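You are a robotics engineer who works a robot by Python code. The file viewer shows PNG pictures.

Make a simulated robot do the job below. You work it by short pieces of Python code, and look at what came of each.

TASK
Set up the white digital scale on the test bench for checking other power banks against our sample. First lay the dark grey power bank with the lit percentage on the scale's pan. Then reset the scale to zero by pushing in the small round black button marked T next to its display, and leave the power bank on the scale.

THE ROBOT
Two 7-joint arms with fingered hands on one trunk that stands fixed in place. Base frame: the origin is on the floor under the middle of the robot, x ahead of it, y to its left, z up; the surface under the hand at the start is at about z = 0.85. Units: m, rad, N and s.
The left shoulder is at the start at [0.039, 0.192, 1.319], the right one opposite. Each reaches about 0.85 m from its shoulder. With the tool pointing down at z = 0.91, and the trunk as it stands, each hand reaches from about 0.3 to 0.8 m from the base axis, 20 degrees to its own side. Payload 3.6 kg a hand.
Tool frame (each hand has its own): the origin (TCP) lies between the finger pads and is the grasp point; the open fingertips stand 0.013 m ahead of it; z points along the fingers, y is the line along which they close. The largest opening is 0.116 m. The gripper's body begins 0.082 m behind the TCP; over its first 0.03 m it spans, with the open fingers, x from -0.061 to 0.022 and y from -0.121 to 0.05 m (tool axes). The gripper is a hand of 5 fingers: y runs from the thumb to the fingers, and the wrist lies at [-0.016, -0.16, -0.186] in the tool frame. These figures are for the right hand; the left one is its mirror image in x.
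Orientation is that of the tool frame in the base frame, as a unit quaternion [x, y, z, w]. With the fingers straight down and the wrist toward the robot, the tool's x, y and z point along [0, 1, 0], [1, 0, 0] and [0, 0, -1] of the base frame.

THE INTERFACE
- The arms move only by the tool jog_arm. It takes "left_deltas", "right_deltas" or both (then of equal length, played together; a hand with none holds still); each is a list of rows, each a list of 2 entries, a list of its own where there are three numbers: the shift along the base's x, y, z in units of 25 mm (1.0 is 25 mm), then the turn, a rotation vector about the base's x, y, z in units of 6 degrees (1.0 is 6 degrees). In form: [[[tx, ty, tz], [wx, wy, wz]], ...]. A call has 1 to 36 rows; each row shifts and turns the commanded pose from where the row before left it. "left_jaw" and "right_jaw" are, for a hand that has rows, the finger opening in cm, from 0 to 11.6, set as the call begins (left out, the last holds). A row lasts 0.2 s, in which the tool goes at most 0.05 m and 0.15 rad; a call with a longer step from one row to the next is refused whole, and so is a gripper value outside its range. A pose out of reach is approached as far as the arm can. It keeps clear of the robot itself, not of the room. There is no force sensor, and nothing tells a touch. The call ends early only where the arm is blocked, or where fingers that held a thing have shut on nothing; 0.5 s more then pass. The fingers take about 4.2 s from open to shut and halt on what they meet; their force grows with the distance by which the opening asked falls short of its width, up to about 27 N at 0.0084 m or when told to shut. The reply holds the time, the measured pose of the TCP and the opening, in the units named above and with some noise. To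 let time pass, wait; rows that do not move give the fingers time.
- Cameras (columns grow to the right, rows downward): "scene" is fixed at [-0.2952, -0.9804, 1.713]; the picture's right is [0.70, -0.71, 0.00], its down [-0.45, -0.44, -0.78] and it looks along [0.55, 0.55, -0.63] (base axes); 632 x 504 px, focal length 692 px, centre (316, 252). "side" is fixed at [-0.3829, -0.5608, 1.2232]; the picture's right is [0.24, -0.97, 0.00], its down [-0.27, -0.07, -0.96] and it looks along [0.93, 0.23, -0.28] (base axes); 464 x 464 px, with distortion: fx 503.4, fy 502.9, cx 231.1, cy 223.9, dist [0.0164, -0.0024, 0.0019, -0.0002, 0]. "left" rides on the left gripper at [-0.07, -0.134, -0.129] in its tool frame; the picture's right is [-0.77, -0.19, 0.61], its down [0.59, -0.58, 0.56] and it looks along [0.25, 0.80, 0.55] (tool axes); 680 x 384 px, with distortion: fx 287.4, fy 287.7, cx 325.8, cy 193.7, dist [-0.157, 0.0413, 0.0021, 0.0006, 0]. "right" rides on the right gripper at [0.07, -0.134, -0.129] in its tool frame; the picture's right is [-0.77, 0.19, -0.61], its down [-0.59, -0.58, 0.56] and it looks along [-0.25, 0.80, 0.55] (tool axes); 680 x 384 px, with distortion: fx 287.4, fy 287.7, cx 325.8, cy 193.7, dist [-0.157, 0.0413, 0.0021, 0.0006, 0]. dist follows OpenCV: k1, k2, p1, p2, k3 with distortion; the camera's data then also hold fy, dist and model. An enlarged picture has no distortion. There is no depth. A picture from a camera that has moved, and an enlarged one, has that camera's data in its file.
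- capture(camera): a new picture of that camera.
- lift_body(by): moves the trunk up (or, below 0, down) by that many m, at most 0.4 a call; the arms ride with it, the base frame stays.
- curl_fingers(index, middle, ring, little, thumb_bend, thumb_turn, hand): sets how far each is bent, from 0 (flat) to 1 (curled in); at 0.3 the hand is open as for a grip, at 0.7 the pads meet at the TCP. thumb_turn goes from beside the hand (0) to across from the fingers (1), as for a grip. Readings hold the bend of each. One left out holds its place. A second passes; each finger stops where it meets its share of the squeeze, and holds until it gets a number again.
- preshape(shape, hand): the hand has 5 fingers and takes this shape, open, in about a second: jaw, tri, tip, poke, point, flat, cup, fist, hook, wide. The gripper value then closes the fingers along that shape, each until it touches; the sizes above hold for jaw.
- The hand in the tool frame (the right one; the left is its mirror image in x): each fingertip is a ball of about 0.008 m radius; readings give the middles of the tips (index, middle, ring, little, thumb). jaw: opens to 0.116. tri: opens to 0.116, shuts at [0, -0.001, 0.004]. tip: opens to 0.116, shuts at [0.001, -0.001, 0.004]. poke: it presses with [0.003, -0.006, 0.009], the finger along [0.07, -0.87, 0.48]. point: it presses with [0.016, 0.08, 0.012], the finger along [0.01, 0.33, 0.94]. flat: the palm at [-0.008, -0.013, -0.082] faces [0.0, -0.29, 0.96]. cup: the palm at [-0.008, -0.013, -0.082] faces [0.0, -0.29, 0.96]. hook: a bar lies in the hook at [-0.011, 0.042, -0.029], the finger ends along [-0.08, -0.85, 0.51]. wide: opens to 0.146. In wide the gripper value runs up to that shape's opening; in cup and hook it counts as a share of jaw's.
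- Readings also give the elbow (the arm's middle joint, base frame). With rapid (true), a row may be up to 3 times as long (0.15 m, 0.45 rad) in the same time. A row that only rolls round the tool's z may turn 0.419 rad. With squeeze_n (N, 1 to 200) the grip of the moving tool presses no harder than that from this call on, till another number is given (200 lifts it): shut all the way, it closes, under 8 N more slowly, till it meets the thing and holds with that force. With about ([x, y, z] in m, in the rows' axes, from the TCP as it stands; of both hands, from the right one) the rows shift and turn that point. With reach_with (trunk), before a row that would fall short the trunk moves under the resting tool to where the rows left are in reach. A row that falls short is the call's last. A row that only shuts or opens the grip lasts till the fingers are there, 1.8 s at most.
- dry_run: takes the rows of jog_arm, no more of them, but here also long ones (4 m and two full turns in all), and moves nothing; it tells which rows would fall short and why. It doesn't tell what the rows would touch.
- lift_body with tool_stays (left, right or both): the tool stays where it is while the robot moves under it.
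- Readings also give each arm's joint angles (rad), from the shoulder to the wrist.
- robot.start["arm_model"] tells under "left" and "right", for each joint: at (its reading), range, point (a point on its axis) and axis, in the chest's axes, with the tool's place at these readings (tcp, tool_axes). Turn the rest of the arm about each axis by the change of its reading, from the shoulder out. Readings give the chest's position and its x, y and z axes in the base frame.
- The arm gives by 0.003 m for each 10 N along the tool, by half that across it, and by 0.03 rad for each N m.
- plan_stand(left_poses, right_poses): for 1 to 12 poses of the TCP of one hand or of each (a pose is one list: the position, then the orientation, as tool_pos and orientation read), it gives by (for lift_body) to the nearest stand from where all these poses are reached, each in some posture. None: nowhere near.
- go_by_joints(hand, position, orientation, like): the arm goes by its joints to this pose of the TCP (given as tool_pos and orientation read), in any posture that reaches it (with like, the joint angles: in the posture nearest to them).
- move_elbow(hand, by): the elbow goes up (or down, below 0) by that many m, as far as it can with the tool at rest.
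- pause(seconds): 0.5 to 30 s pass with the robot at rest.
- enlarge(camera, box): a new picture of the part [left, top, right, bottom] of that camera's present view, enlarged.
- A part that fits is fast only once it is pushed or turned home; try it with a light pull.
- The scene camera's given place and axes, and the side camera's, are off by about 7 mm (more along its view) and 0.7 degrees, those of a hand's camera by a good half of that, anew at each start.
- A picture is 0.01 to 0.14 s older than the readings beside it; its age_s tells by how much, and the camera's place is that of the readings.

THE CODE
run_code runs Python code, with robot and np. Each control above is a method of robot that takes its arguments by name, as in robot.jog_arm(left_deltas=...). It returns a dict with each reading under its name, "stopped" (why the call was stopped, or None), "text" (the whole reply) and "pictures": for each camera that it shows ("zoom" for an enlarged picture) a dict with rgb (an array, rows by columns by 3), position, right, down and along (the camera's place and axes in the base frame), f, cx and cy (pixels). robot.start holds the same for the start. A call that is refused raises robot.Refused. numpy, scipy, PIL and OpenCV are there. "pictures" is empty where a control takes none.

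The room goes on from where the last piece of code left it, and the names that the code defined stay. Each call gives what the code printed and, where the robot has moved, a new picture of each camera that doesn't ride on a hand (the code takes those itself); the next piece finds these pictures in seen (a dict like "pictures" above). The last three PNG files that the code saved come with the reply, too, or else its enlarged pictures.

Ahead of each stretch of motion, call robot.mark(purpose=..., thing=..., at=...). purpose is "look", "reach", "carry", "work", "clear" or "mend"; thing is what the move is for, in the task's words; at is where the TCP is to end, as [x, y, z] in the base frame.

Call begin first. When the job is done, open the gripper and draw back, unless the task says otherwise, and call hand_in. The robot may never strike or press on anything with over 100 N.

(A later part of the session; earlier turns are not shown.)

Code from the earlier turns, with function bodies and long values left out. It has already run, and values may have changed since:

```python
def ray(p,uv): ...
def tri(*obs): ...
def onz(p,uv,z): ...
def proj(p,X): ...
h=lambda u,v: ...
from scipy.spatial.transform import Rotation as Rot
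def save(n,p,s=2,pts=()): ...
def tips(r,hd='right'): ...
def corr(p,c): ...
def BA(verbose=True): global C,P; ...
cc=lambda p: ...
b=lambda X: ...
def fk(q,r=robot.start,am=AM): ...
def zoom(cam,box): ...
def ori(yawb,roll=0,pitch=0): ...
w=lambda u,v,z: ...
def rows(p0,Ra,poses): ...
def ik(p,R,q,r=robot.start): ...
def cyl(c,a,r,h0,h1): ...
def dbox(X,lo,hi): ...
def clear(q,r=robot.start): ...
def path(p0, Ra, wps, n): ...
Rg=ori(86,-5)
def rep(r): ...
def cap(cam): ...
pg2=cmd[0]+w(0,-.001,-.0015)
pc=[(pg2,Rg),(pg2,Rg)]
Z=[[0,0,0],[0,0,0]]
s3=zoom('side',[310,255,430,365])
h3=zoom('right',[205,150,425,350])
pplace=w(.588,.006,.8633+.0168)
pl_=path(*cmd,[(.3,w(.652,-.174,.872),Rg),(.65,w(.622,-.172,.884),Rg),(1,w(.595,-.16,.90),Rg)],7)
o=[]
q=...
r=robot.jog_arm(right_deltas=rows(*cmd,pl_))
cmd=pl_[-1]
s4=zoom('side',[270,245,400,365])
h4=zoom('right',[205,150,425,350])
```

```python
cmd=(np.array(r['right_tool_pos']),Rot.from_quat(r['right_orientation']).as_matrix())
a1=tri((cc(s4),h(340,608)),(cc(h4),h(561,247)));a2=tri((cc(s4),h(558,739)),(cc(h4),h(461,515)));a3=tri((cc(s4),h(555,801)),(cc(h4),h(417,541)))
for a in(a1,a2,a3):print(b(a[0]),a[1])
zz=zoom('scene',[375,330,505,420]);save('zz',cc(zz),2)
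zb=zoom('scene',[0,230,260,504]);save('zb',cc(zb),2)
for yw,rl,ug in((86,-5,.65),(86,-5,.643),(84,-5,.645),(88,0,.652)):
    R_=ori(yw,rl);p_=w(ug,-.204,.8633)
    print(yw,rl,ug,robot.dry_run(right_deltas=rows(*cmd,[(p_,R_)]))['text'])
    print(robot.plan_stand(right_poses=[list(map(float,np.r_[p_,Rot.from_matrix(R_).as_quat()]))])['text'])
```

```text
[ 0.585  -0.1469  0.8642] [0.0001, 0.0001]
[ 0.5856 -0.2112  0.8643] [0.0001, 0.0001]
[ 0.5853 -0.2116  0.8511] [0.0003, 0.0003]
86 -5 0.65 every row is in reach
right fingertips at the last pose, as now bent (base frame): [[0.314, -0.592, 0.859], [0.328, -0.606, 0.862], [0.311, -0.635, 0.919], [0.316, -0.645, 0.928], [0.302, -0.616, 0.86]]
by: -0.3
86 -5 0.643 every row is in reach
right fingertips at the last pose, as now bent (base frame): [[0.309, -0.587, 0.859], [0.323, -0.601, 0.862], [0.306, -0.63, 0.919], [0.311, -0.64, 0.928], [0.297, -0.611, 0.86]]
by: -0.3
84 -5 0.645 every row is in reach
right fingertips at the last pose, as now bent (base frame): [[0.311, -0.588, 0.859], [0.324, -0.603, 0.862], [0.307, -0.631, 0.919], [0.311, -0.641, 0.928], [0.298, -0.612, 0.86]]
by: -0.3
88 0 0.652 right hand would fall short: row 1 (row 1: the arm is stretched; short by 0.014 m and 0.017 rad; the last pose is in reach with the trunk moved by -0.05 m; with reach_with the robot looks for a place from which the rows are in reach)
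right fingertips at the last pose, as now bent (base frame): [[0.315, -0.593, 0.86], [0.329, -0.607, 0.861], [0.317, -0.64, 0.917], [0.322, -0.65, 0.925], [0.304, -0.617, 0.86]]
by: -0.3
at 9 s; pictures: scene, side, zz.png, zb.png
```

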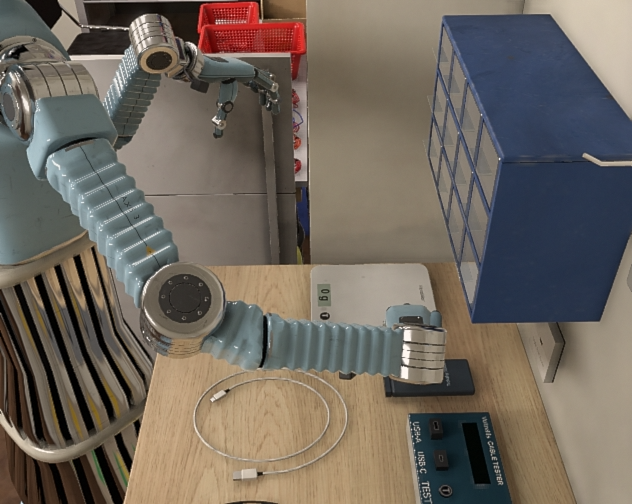

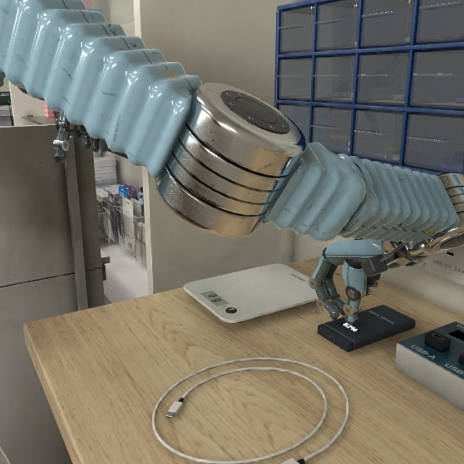

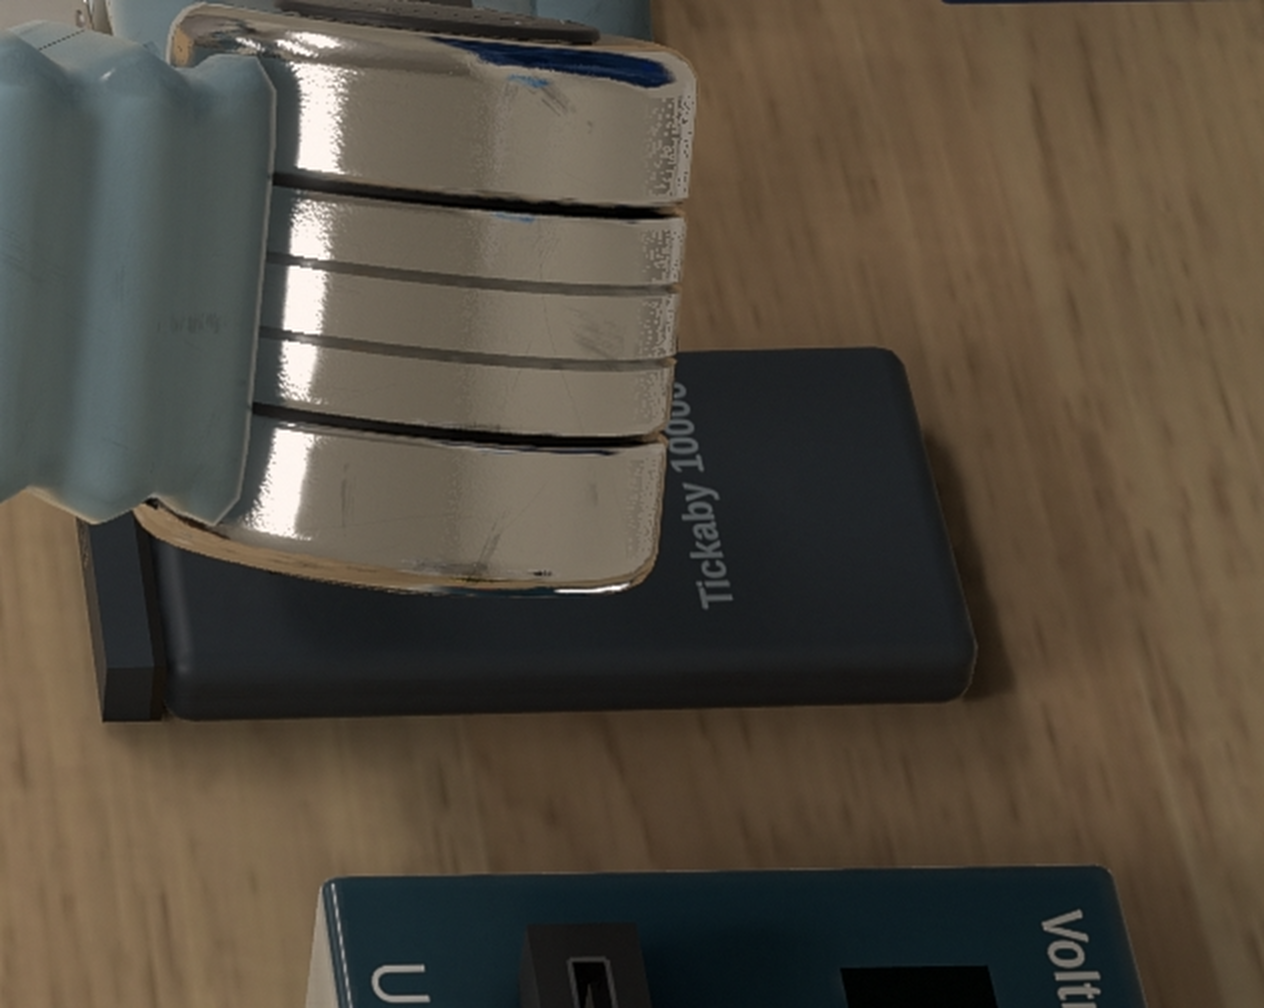

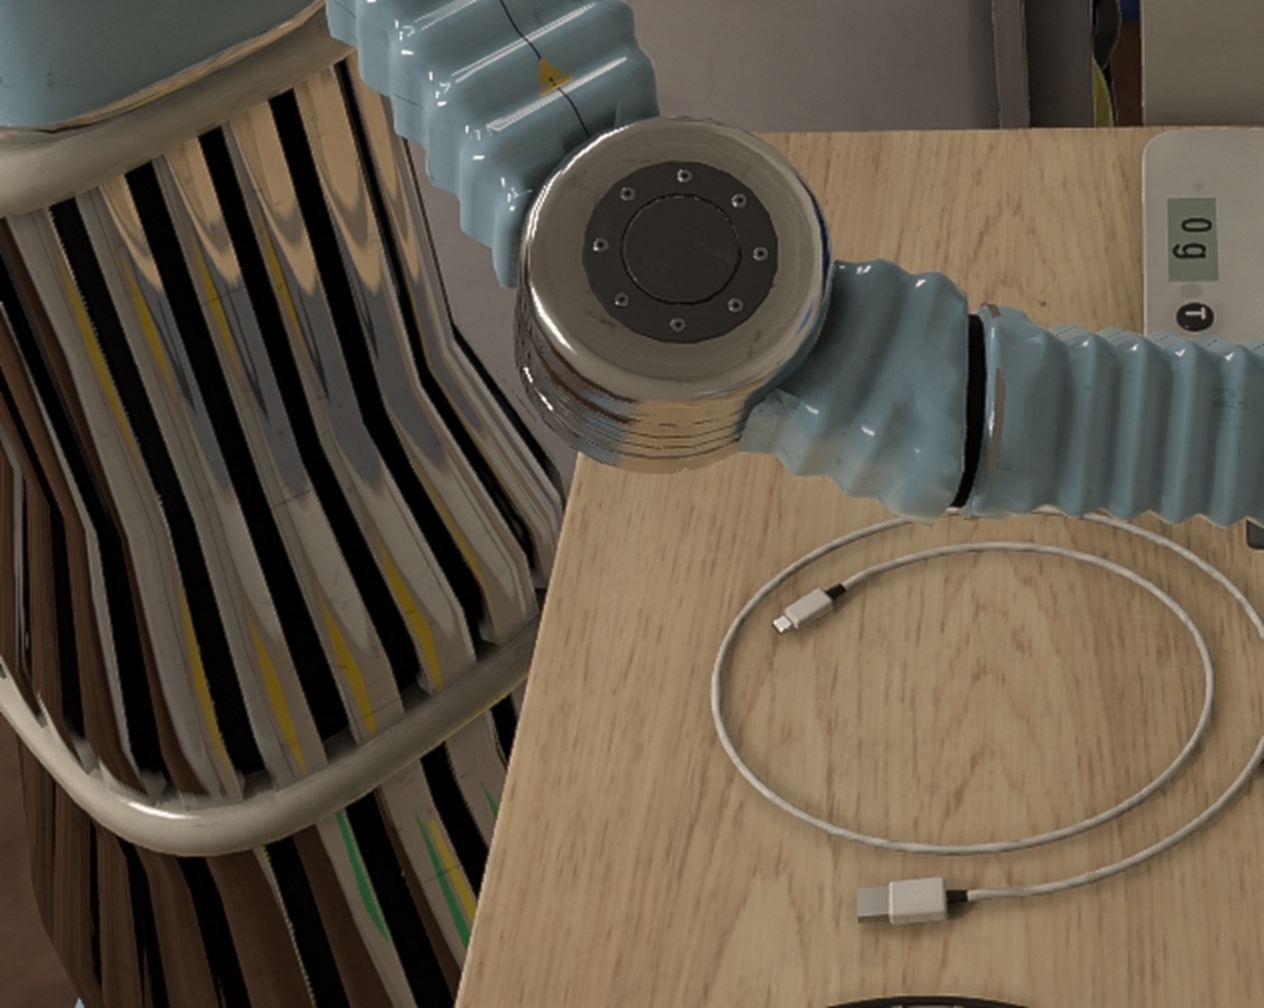

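```python
pg=w(.647,-.204,.8635)
robot.mark(purpose='mend',thing='dark grey power bank',at=list(map(float,pg)))
r=robot.curl_fingers(index=.24,middle=.24,thumb_bend=.58,hand='right');rep(r);r5=r
s5=zoom('side',[285,235,415,365]);save('s5',cc(s5),2,tips(r))
h5=zoom('right',[205,150,425,350]);save('h5',cc(h5),2,tips(r))
print([b(onz(cc(zz),h(*u),z)) for u,z in [((103,721),.851),((200,719),.852),((940,703),.852),((880,347),.865),((690,351),.865),((972,640),.864)]])
```

```text
stopped None t 10.7 tcp [ 0.6121 -0.1687  0.89  ] cmd [ 0.6122 -0.1688  0.8901] open 0.0351 bend [0.49, 0.49, 0.96, 0.97, 0.69, 1.0]
rot err [-0.1   0.05  0.04] q [-0.223, 1.011, 0.305, 1.052, 1.958, -1.229, -1.702] clear 0.032 chest [0.0076, -0.0011, 1.3169]
[[0.0065, 0.0368, 0.0088], [-0.0101, 0.0367, 0.0111], [-0.0255, -0.0256, -0.0545], [-0.0374, -0.029, -0.0624], [-0.0004, -0.012, 0.0041]]
[[ 0.609  -0.1316  0.8806]
 [ 0.6257 -0.1329  0.8798]
 [ 0.6309 -0.1956  0.9466]
 [ 0.6418 -0.1998  0.9555]
 [ 0.612  -0.1808  0.886 ]]
[array([ 0.5854, -0.2118,  0.851 ]), array([ 0.601 , -0.2125,  0.852 ]), array([ 0.7202, -0.2119,  0.852 ]), array([ 0.7208, -0.1471,  0.865 ]), array([ 0.689 , -0.1473,  0.865 ]), array([ 0.7243, -0.2091,  0.864 ])]
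at 11 s; pictures: scene, side, s5.png, h5.png
```

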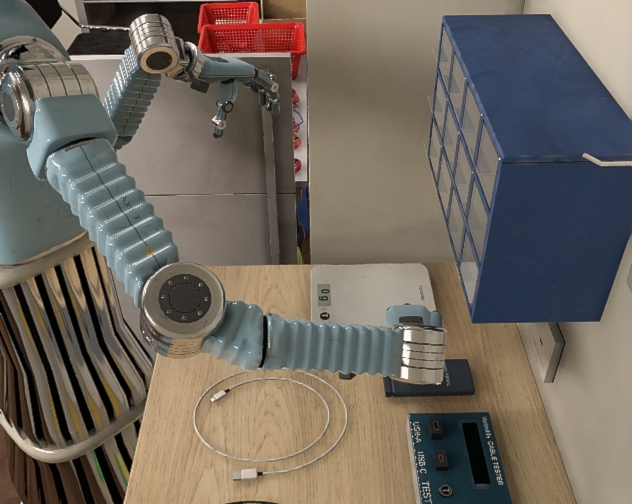

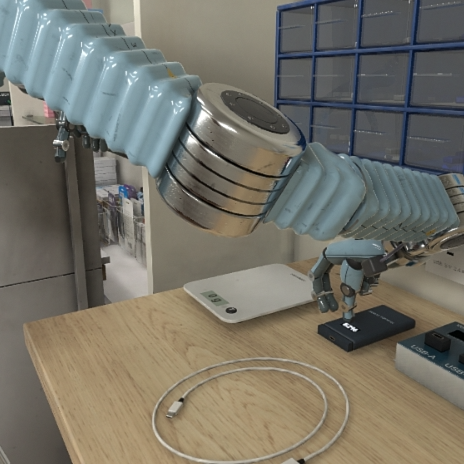

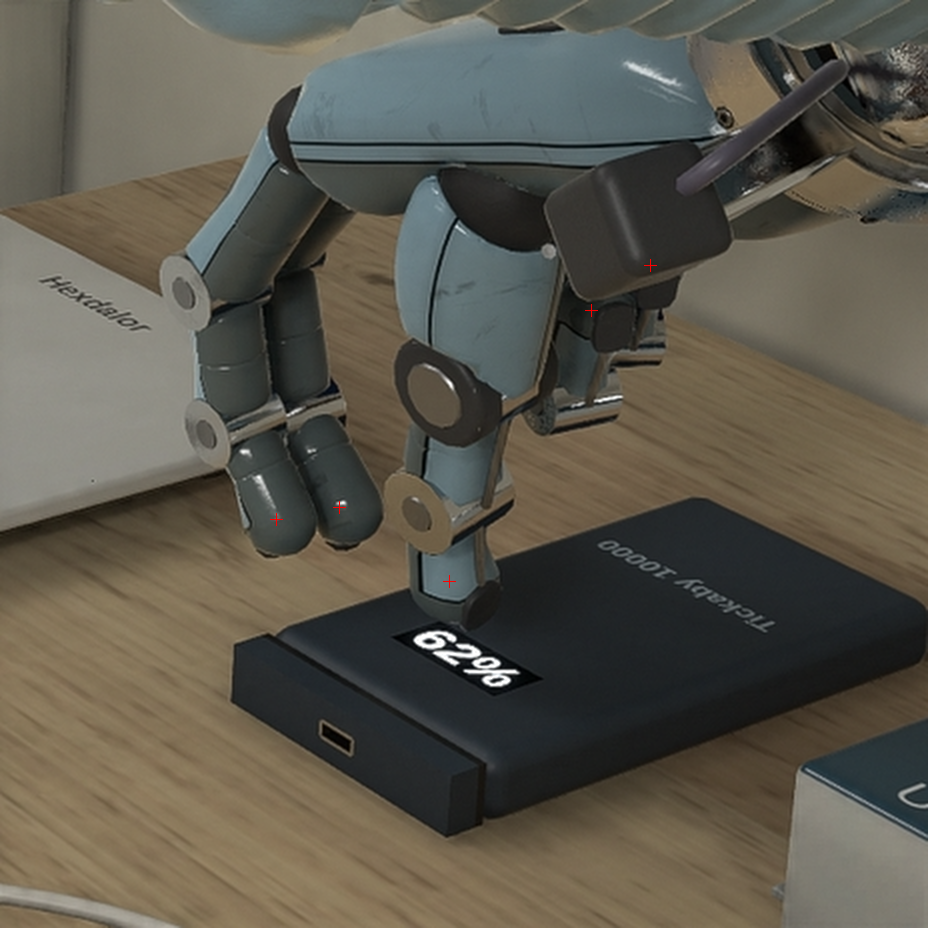

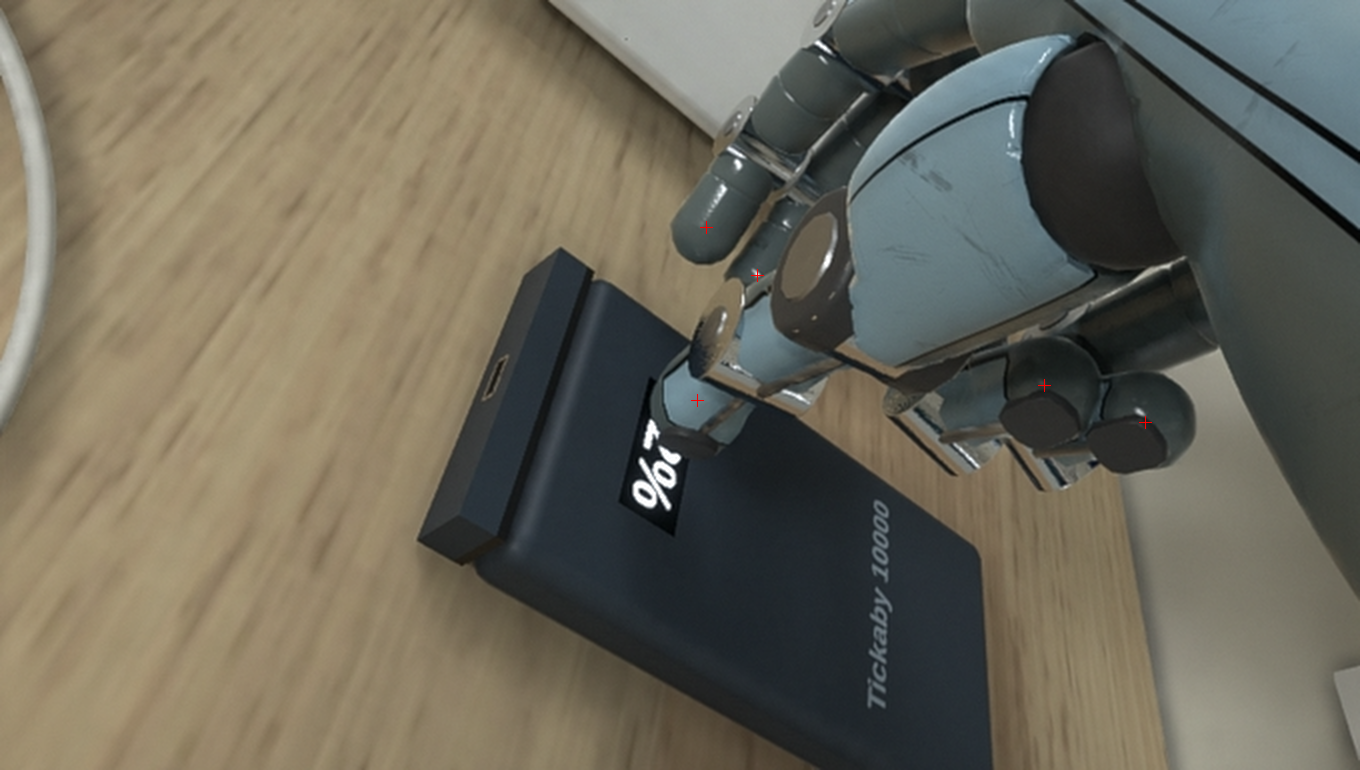

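```python
x=robot.capture(camera='right');print(x['text'])
s5=zoom('side',[285,235,415,365]);save('s5',cc(s5),2,tips(r))
```

```text
taken
at 11 s; pictures: s5.png
```

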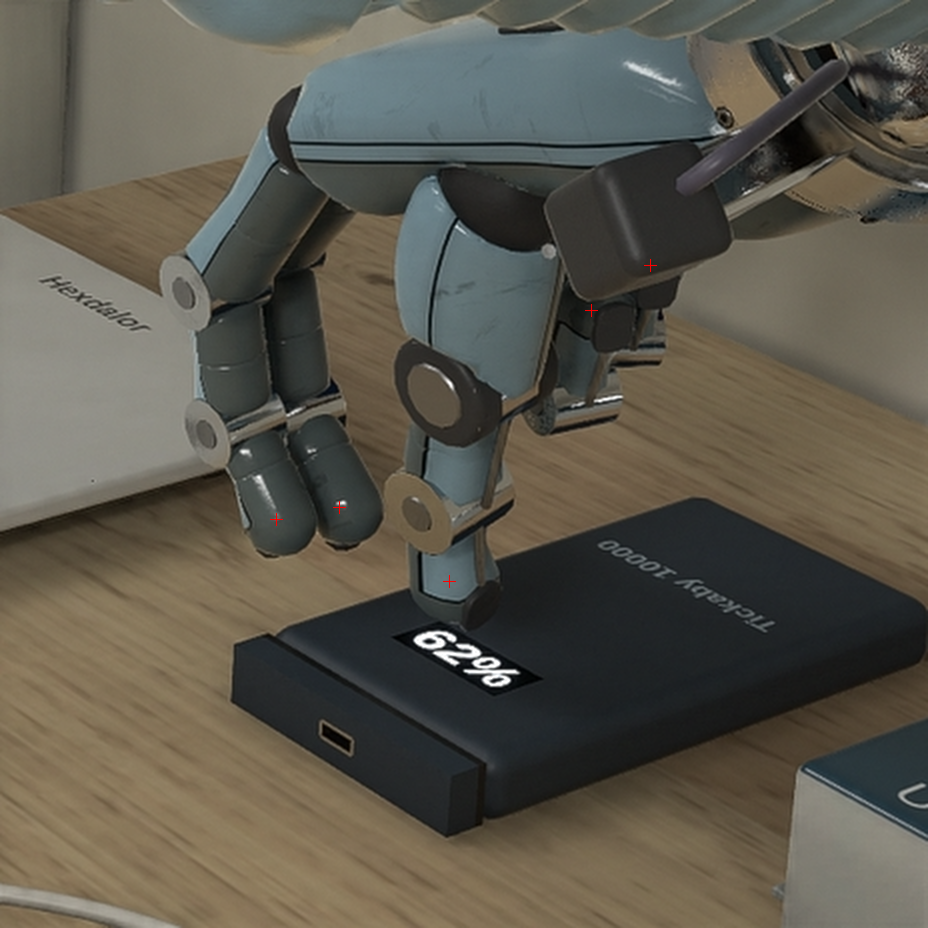

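```python
pa=path(*cmd,[(1,w(.615,-.204,.891),Rg)],5)
r=robot.jog_arm(right_deltas=rows(*cmd,pa));cmd=pa[-1];rep(r);r5=r
s5=zoom('side',[295,235,425,365]);save('s5',cc(s5),2,tips(r))
```

```text
stopped None t 12.2 tcp [ 0.616  -0.2031  0.8932] cmd [ 0.615 -0.204  0.891] open 0.0847 bend [0.26, 0.24, 0.96, 0.97, 0.7, 1.0]
rot err [-0.06 -0.13  0.03] q [-0.206, 1.031, 0.333, 0.915, 1.979, -1.314, -1.801] clear 0.04 chest [0.0076, -0.0011, 1.3169]
[[0.0085, 0.0733, -0.0002], [-0.0106, 0.0803, 0.0027], [-0.0259, -0.0265, -0.0554], [-0.0374, -0.029, -0.0624], [-0.0025, -0.0257, 0.0065]]
[[ 0.6126 -0.1294  0.8927]
 [ 0.6323 -0.1237  0.8915]
 [ 0.6349 -0.2311  0.9507]
 [ 0.6456 -0.2343  0.9587]
 [ 0.6173 -0.229   0.8869]]
at 12 s; pictures: scene, side, s5.png
```

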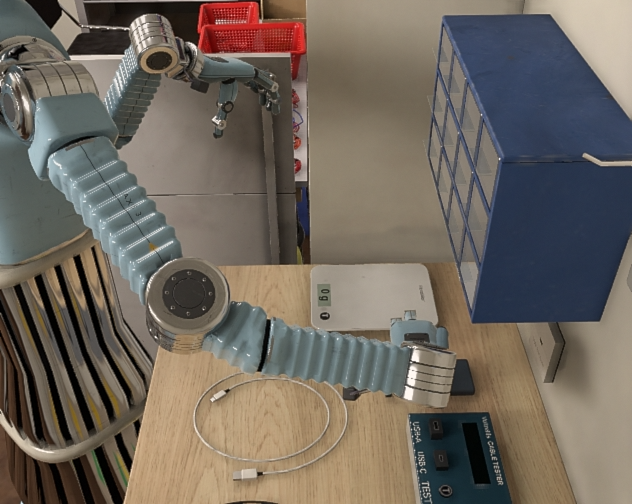

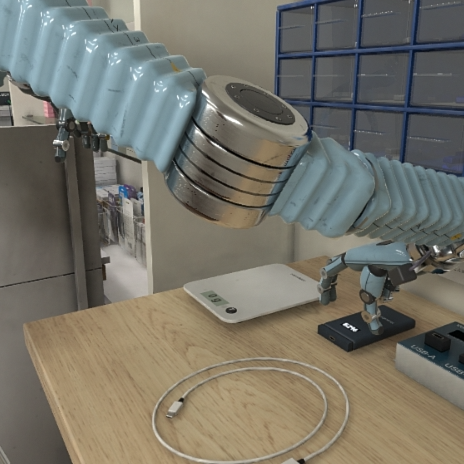

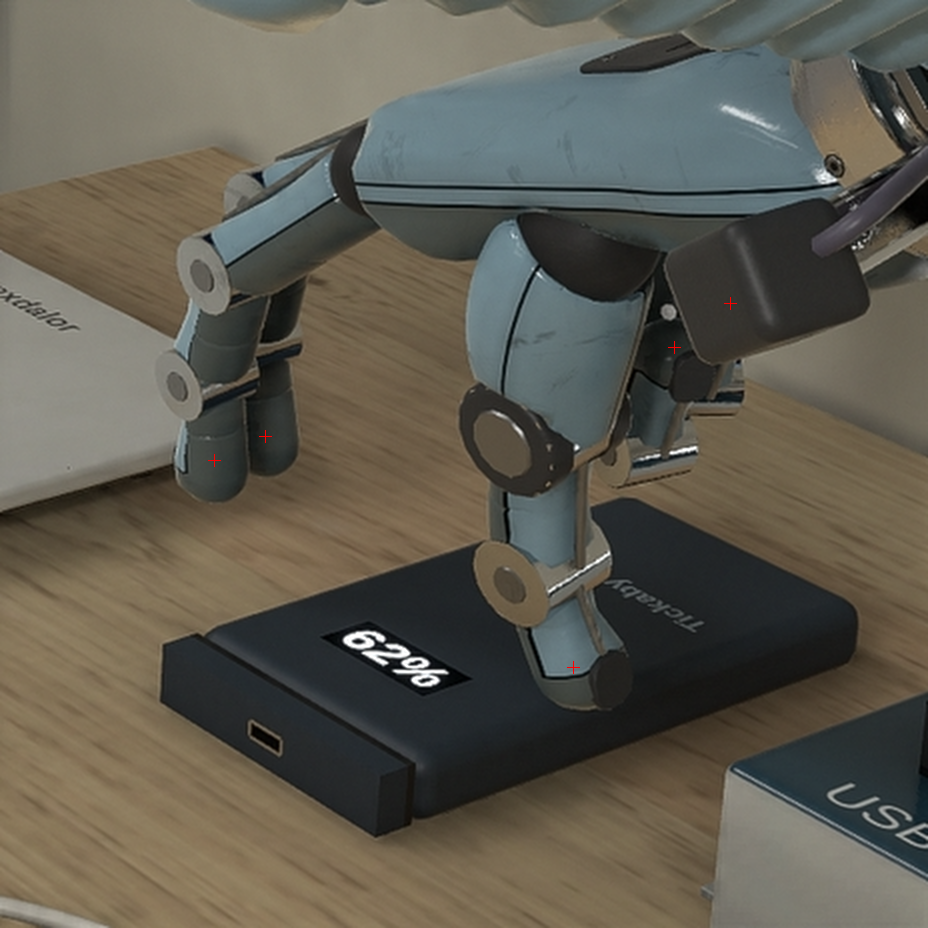

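```python
r=robot.curl_fingers(thumb_bend=.70,hand='right');rep(r);r6=r
s6=zoom('side',[295,235,425,365]);save('s6',cc(s6),2,tips(r))
h6=zoom('right',[255,130,475,330]);save('h6',cc(h6),2,tips(r))
```

```text
stopped None t 13.5 tcp [ 0.6159 -0.203   0.8931] cmd [ 0.615 -0.204  0.891] open 0.0705 bend [0.24, 0.24, 0.96, 0.97, 0.7, 1.0]
rot err [-0.11  0.02  0.02] q [-0.206, 1.031, 0.333, 0.915, 1.977, -1.312, -1.799] clear 0.04 chest [0.0076, -0.0011, 1.3169]
[[0.0082, 0.0771, -0.0011], [-0.0106, 0.0803, 0.0027], [-0.0259, -0.0265, -0.0554], [-0.0374, -0.029, -0.0624], [0.0002, -0.0086, 0.0031]]
[[ 0.613  -0.1255  0.8934]
 [ 0.6323 -0.1237  0.8912]
 [ 0.6349 -0.2308  0.9506]
 [ 0.6456 -0.2341  0.9586]
 [ 0.6154 -0.2116  0.89  ]]
at 14 s; pictures: scene, side, s6.png, h6.png
```

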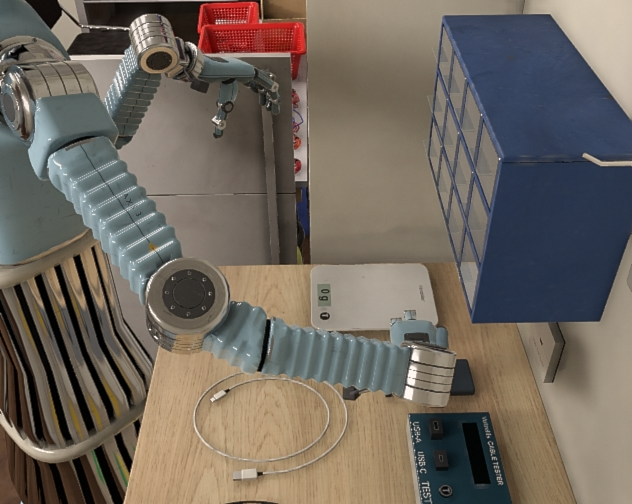

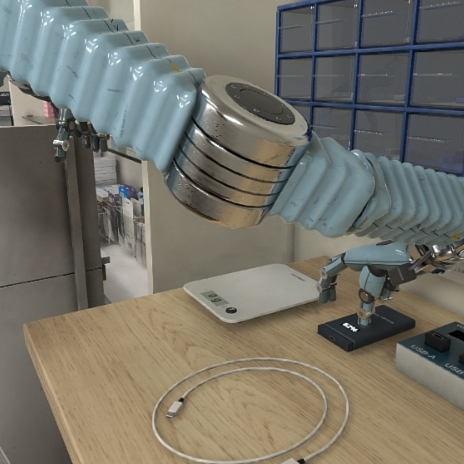

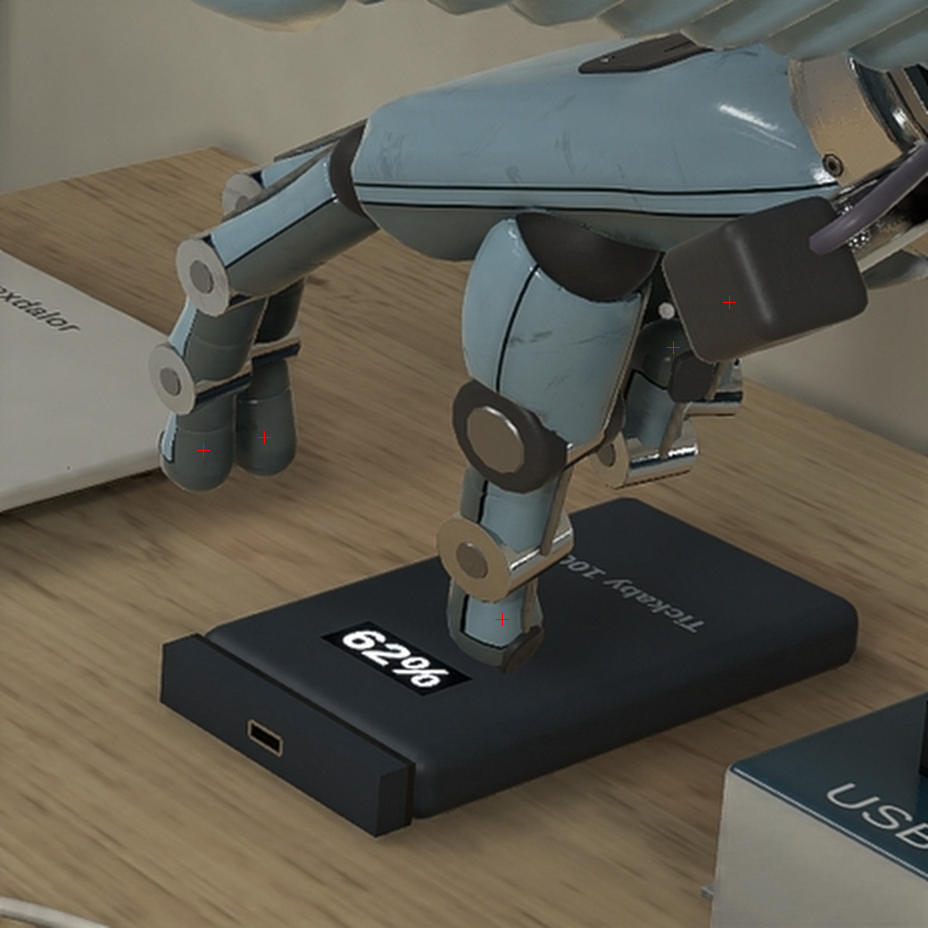

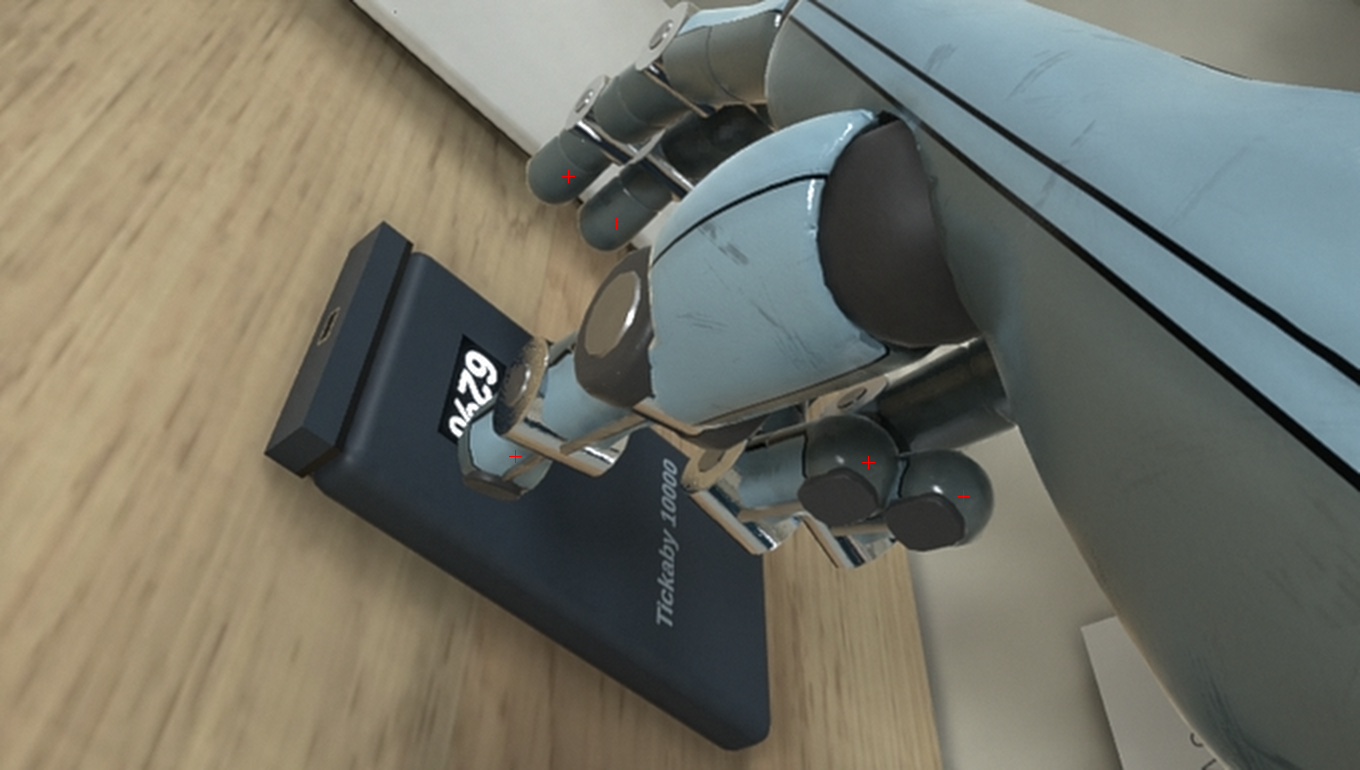

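```python
Rg2=ori(85.5,-5.5,0.7);pg=w(.644,-.217,.8619)
pb=path(*cmd,[(.35,w(.627,-.217,.884),Rg2),(.7,w(.641,-.217,.872),Rg2),(1,pg,Rg2)],7)
q=np.array(r['right_joint angles']);o=[]
for p,R in pb:
    q=ik(p+w(.001,.001,.002),R,q,r);o.append(float(clear(q,r)))
print(o,q.round(2))
d=robot.dry_run(right_deltas=rows(*cmd,pb));print(d['text'])
assert d['text'].startswith('every row')
robot.mark(purpose='mend',thing='dark grey power bank',at=list(map(float,pg)))
r=robot.curl_fingers(index=.19,middle=.21,hand='right');rep(r)
assert r['right_fingertips'][0][1]>.081
r=robot.jog_arm(right_deltas=rows(*cmd,pb));cmd=pb[-1];rep(r);r7=r
s7=zoom('side',[300,255,420,365]);save('s7',cc(s7),2,tips(r))
h7=zoom('right',[205,130,425,330]);save('h7',cc(h7),2,tips(r))
```

```text
[0.04, 0.042, 0.041, 0.041, 0.044, 0.047, 0.049] [ 0.13  1.04  0.22  0.39  1.9  -1.42 -2.06]
every row is in reach
right fingertips at the last pose, as now bent (base frame): [[0.356, -0.55, 0.862], [0.371, -0.563, 0.86], [0.298, -0.639, 0.921], [0.302, -0.649, 0.929], [0.297, -0.612, 0.86]]
stopped None t 14.5 tcp [ 0.6159 -0.203   0.893 ] cmd [ 0.615 -0.204  0.891] open 0.081 bend [0.19, 0.21, 0.96, 0.97, 0.72, 1.0]
rot err [-0.11  0.02  0.02] q [-0.206, 1.031, 0.333, 0.915, 1.977, -1.312, -1.799] clear 0.04 chest [0.0076, -0.0012, 1.3169]
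[[0.0101, 0.0869, -0.0067], [-0.0104, 0.0876, 0.001], [-0.0259, -0.0265, -0.0554], [-0.0374, -0.029, -0.0624], [0.0007, -0.0084, 0.003]]
[[ 0.6113 -0.1156  0.8986]
 [ 0.6324 -0.1164  0.8928]
 [ 0.6349 -0.2308  0.9505]
 [ 0.6456 -0.2341  0.9585]
 [ 0.6149 -0.2114  0.89  ]]
stopped None t 16.4 tcp [ 0.6423 -0.2166  0.8632] cmd [ 0.644  -0.217   0.8619] open 0.0811 bend [0.19, 0.21, 0.96, 0.97, 0.72, 1.0]
rot err [-0.05  0.03  0.15] q [0.106, 1.04, 0.232, 0.419, 1.899, -1.417, -2.047] clear 0.05 chest [0.0075, -0.0009, 1.3169]
[[0.0101, 0.0869, -0.0067], [-0.0104, 0.0876, 0.001], [-0.0259, -0.0265, -0.0554], [-0.0374, -0.029, -0.0624], [-0.0005, -0.0084, 0.0029]]
[[ 0.6383 -0.1291  0.8678]
 [ 0.6594 -0.1301  0.8621]
 [ 0.6607 -0.2439  0.9212]
 [ 0.6712 -0.2471  0.9293]
 [ 0.6424 -0.2251  0.8605]]
at 16 s; pictures: scene, side, s7.png, h7.png
```

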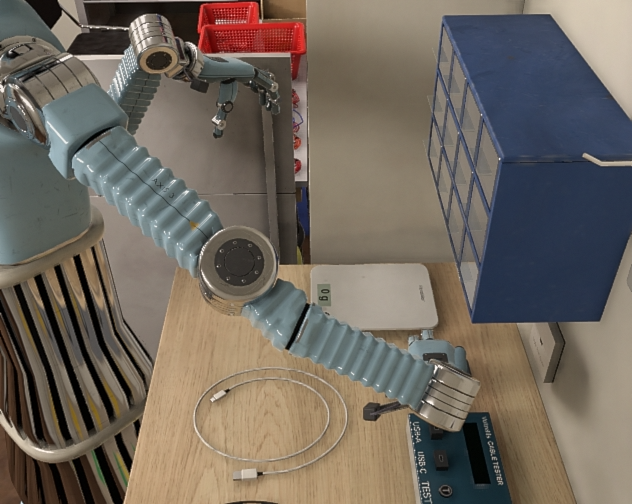

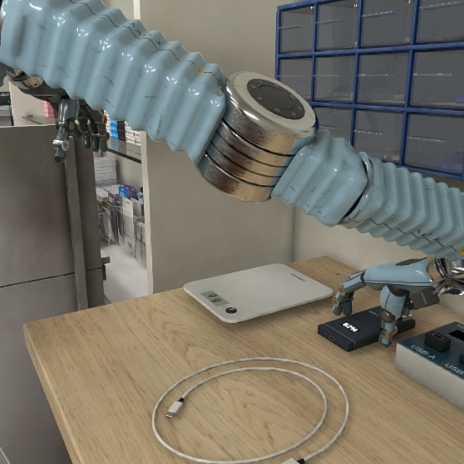

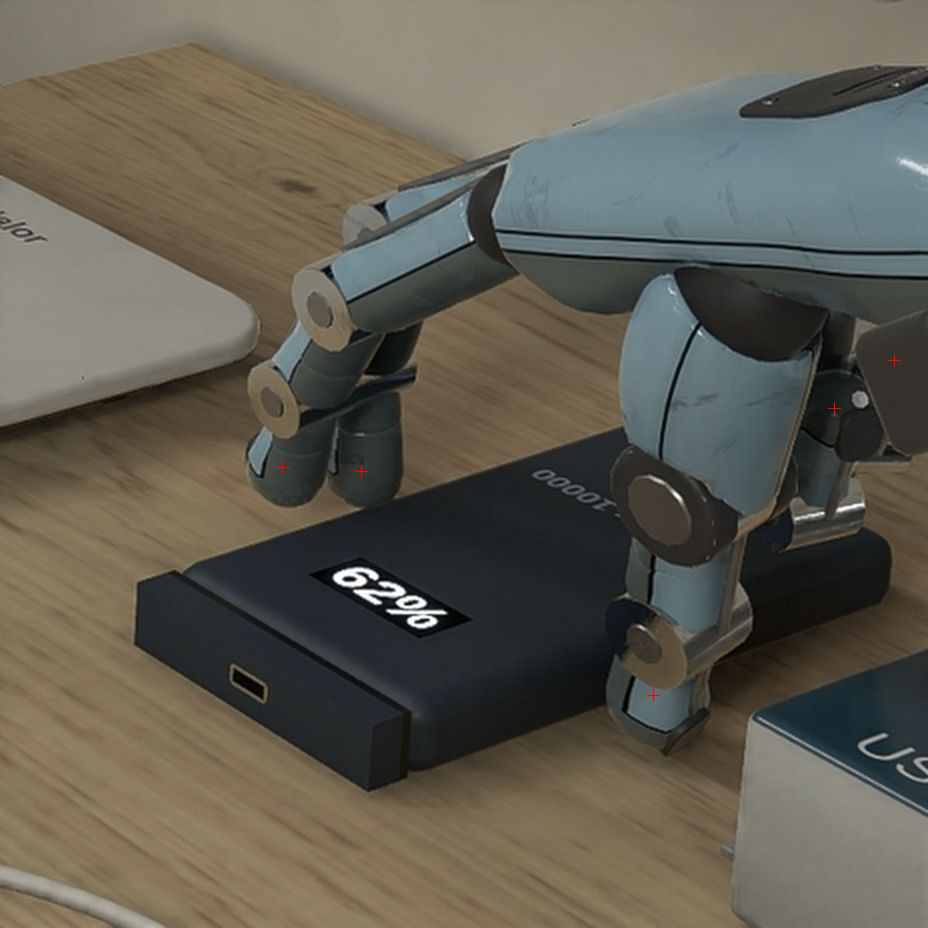

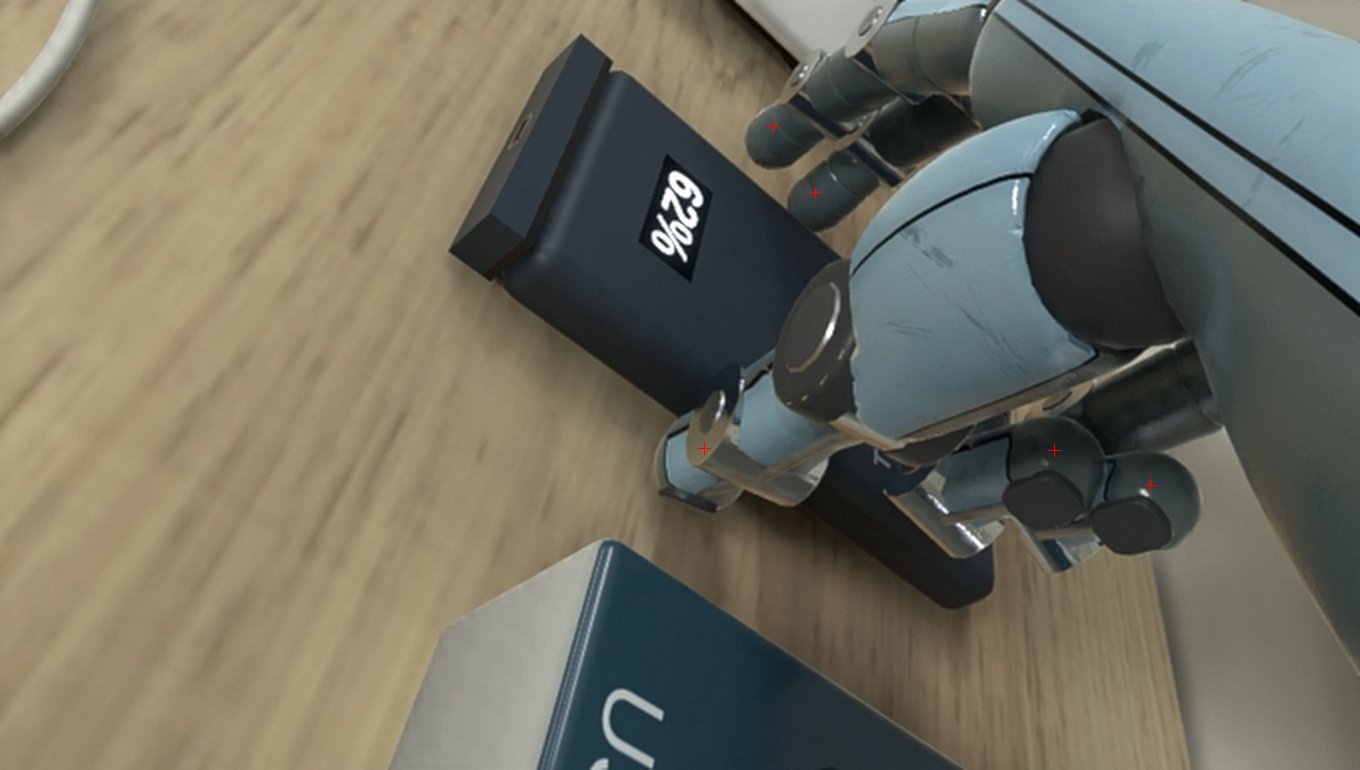

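```python
r=robot.curl_fingers(index=.40,middle=.40,hand='right');rep(r)
r=robot.pause(seconds=.6);rep(r);r8=r
s8=zoom('side',[300,255,420,365]);save('s8',cc(s8),2,tips(r))
h8=zoom('right',[205,130,425,330]);save('h8',cc(h8),2,tips(r));print(r['text'])
```

```text
stopped None t 17.7 tcp [ 0.6444 -0.2146  0.8652] cmd [ 0.644  -0.217   0.8619] open 0.0671 bend [0.28, 0.28, 0.96, 0.97, 0.7, 1.0]
rot err [ 0.17 -0.32  0.17] q [0.108, 1.04, 0.236, 0.415, 1.904, -1.424, -2.053] clear 0.049 chest [0.0088, -0.0001, 1.316]
[[0.0105, 0.0689, 0.0044], [-0.0089, 0.0709, 0.0077], [-0.0259, -0.0265, -0.0554], [-0.0374, -0.029, -0.0624], [-0.0002, -0.0124, 0.0039]]
[[ 0.6397 -0.1452  0.8594]
 [ 0.6594 -0.1447  0.858 ]
 [ 0.6627 -0.2423  0.923 ]
 [ 0.6732 -0.2456  0.9311]
 [ 0.644  -0.2271  0.8614]]
stopped None t 18.3 tcp [ 0.6439 -0.2157  0.8659] cmd [ 0.644  -0.217   0.8619] open 0.0654 bend [0.28, 0.27, 0.96, 0.97, 0.7, 1.0]
rot err [ 0.33 -0.52  0.08] q [0.108, 1.04, 0.239, 0.408, 1.906, -1.426, -2.058] clear 0.051 chest [0.0085, -0.0004, 1.316]
[[0.0102, 0.0702, 0.0044], [-0.0091, 0.072, 0.0081], [-0.0259, -0.0265, -0.0554], [-0.0374, -0.029, -0.0624], [0.0002, -0.0096, 0.0031]]
[[ 0.6397 -0.145   0.8604]
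 [ 0.6593 -0.1447  0.8586]
 [ 0.6621 -0.2436  0.9236]
 [ 0.6727 -0.247   0.9317]
 [ 0.6432 -0.2253  0.8628]]
time: 18.3
left_tool_pos: [0.4262, -0.0777, 1.0959]
left_orientation: [0.707, 0.707, 0.0, 0.0]
left_opening: 0.1159
left_shape: jaw
left_bend: [0.3, 0.3, 0.3, 0.3, 0.3, 0.98]
left_fingertips: [[-0.0096, 0.0664, 0.005], [0.01, 0.0664, 0.0042], [0.0281, 0.0659, 0.0002], [0.0445, 0.065, -0.0198], [0.0005, -0.0666, 0.0037]]
left_joint angles: [0.553, -0.159, -0.714, 2.135, -0.445, -2.0, 0.621]
left_elbow: [0.1933, 0.1093, 1.0564]
right_tool_pos: [0.3044, -0.607, 0.8659]
right_orientation: [0.417, 0.908, -0.021, 0.044]
right_opening: 0.0654
right_shape: fingers
right_bend: [0.28, 0.27, 0.96, 0.97, 0.7, 1.0]
right_fingertips: [[0.0102, 0.0702, 0.0044], [-0.0091, 0.072, 0.0081], [-0.0259, -0.0265, -0.0554], [-0.0374, -0.029, -0.0624], [0.0002, -0.0096, 0.0031]]
right_joint angles: [0.108, 1.04, 0.239, 0.408, 1.906, -1.426, -2.058]
right_elbow: [0.0805, -0.4648, 1.1678]
trunk travel left (down, up): [-0.51, 0.253]
chest position: [0.0085, -0.0004, 1.316]
chest axes: [[0.9996, -0.0004, -0.0268], [0.0005, 1.0, 0.0002], [0.0268, -0.0003, 0.9996]]
at 18 s; pictures: scene, side, s8.png, h8.png
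```

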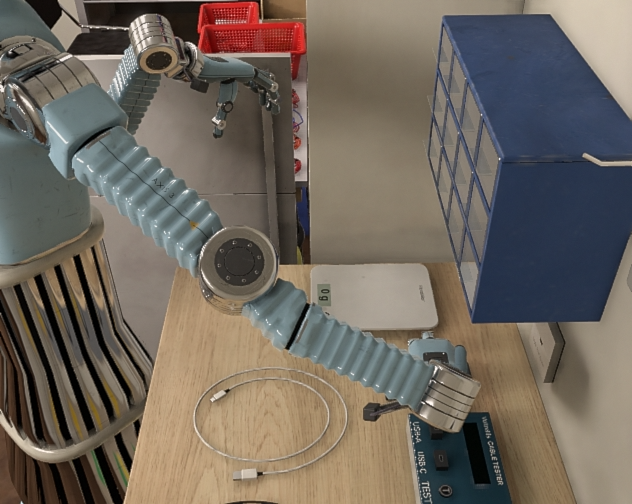

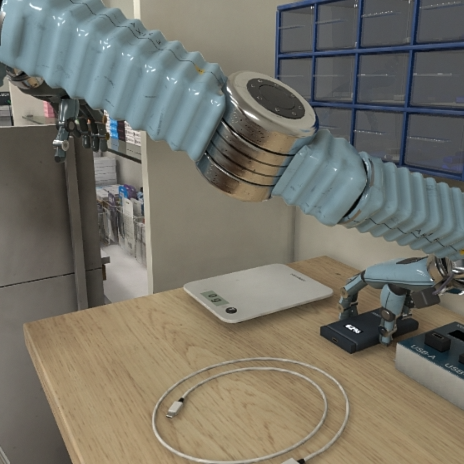

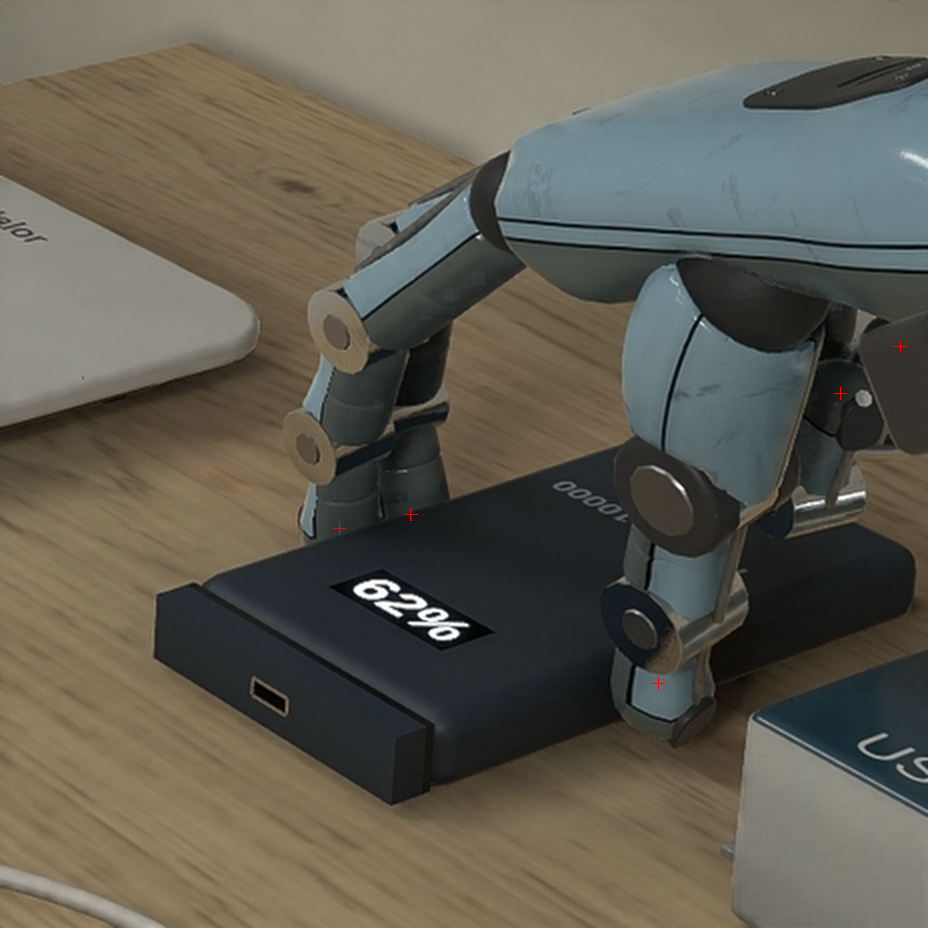

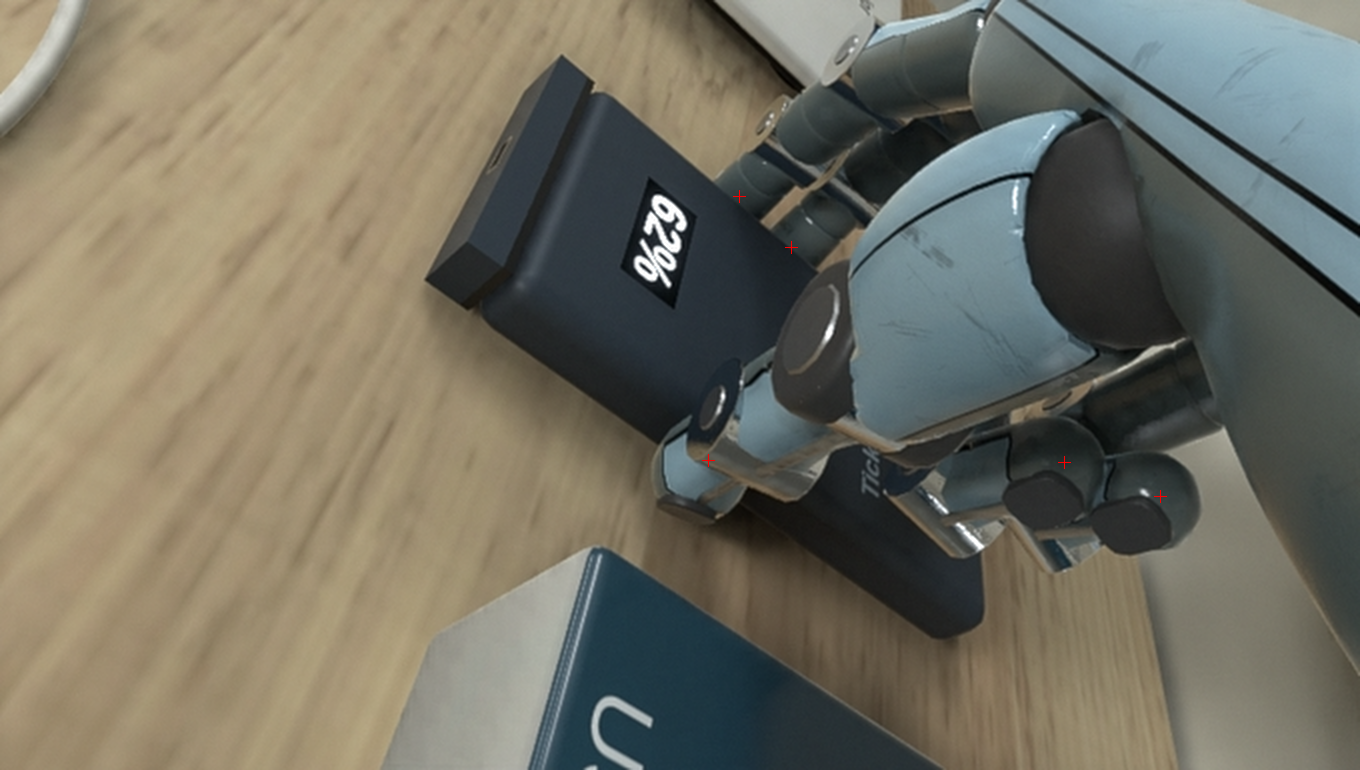

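```python
pplace=w(.588,-.026,.8825)
robot.mark(purpose='carry',thing='dark grey power bank',at=list(map(float,pplace)))
pl_=[(cmd[0]+w(du,0,dz),Rg2) for du,dz in[(0,.001),(0,.0025),(0,.004),(0,.006),(-.0005,.009),(-.0015,.013),(-.003,.017)]]
r=robot.jog_arm(right_deltas=rows(*cmd,pl_));cmd=pl_[-1];rep(r);r9=r
s9=zoom('side',[300,255,420,365]);save('s9',cc(s9),2)
h9=zoom('right',[205,130,425,330]);save('h9',cc(h9),2)
```

```text
stopped None t 20.1 tcp [ 0.6394 -0.2168  0.8802] cmd [ 0.641  -0.217   0.8789] open 0.0657 bend [0.29, 0.29, 0.96, 0.97, 0.69, 1.0]
rot err [-0.2   0.23  0.03] q [-0.023, 1.049, 0.281, 0.632, 1.925, -1.384, -1.927] clear 0.038 chest [0.0076, -0.0001, 1.3165]
[[0.0097, 0.0663, 0.0047], [-0.0093, 0.0686, 0.0102], [-0.0259, -0.0265, -0.0554], [-0.0374, -0.029, -0.0624], [-0.0004, -0.013, 0.0037]]
[[ 0.6354 -0.1501  0.8734]
 [ 0.655  -0.1494  0.8697]
 [ 0.6577 -0.2438  0.9383]
 [ 0.6683 -0.247   0.9464]
 [ 0.6391 -0.2299  0.8768]]
at 20 s; pictures: scene, side, s9.png, h9.png
```

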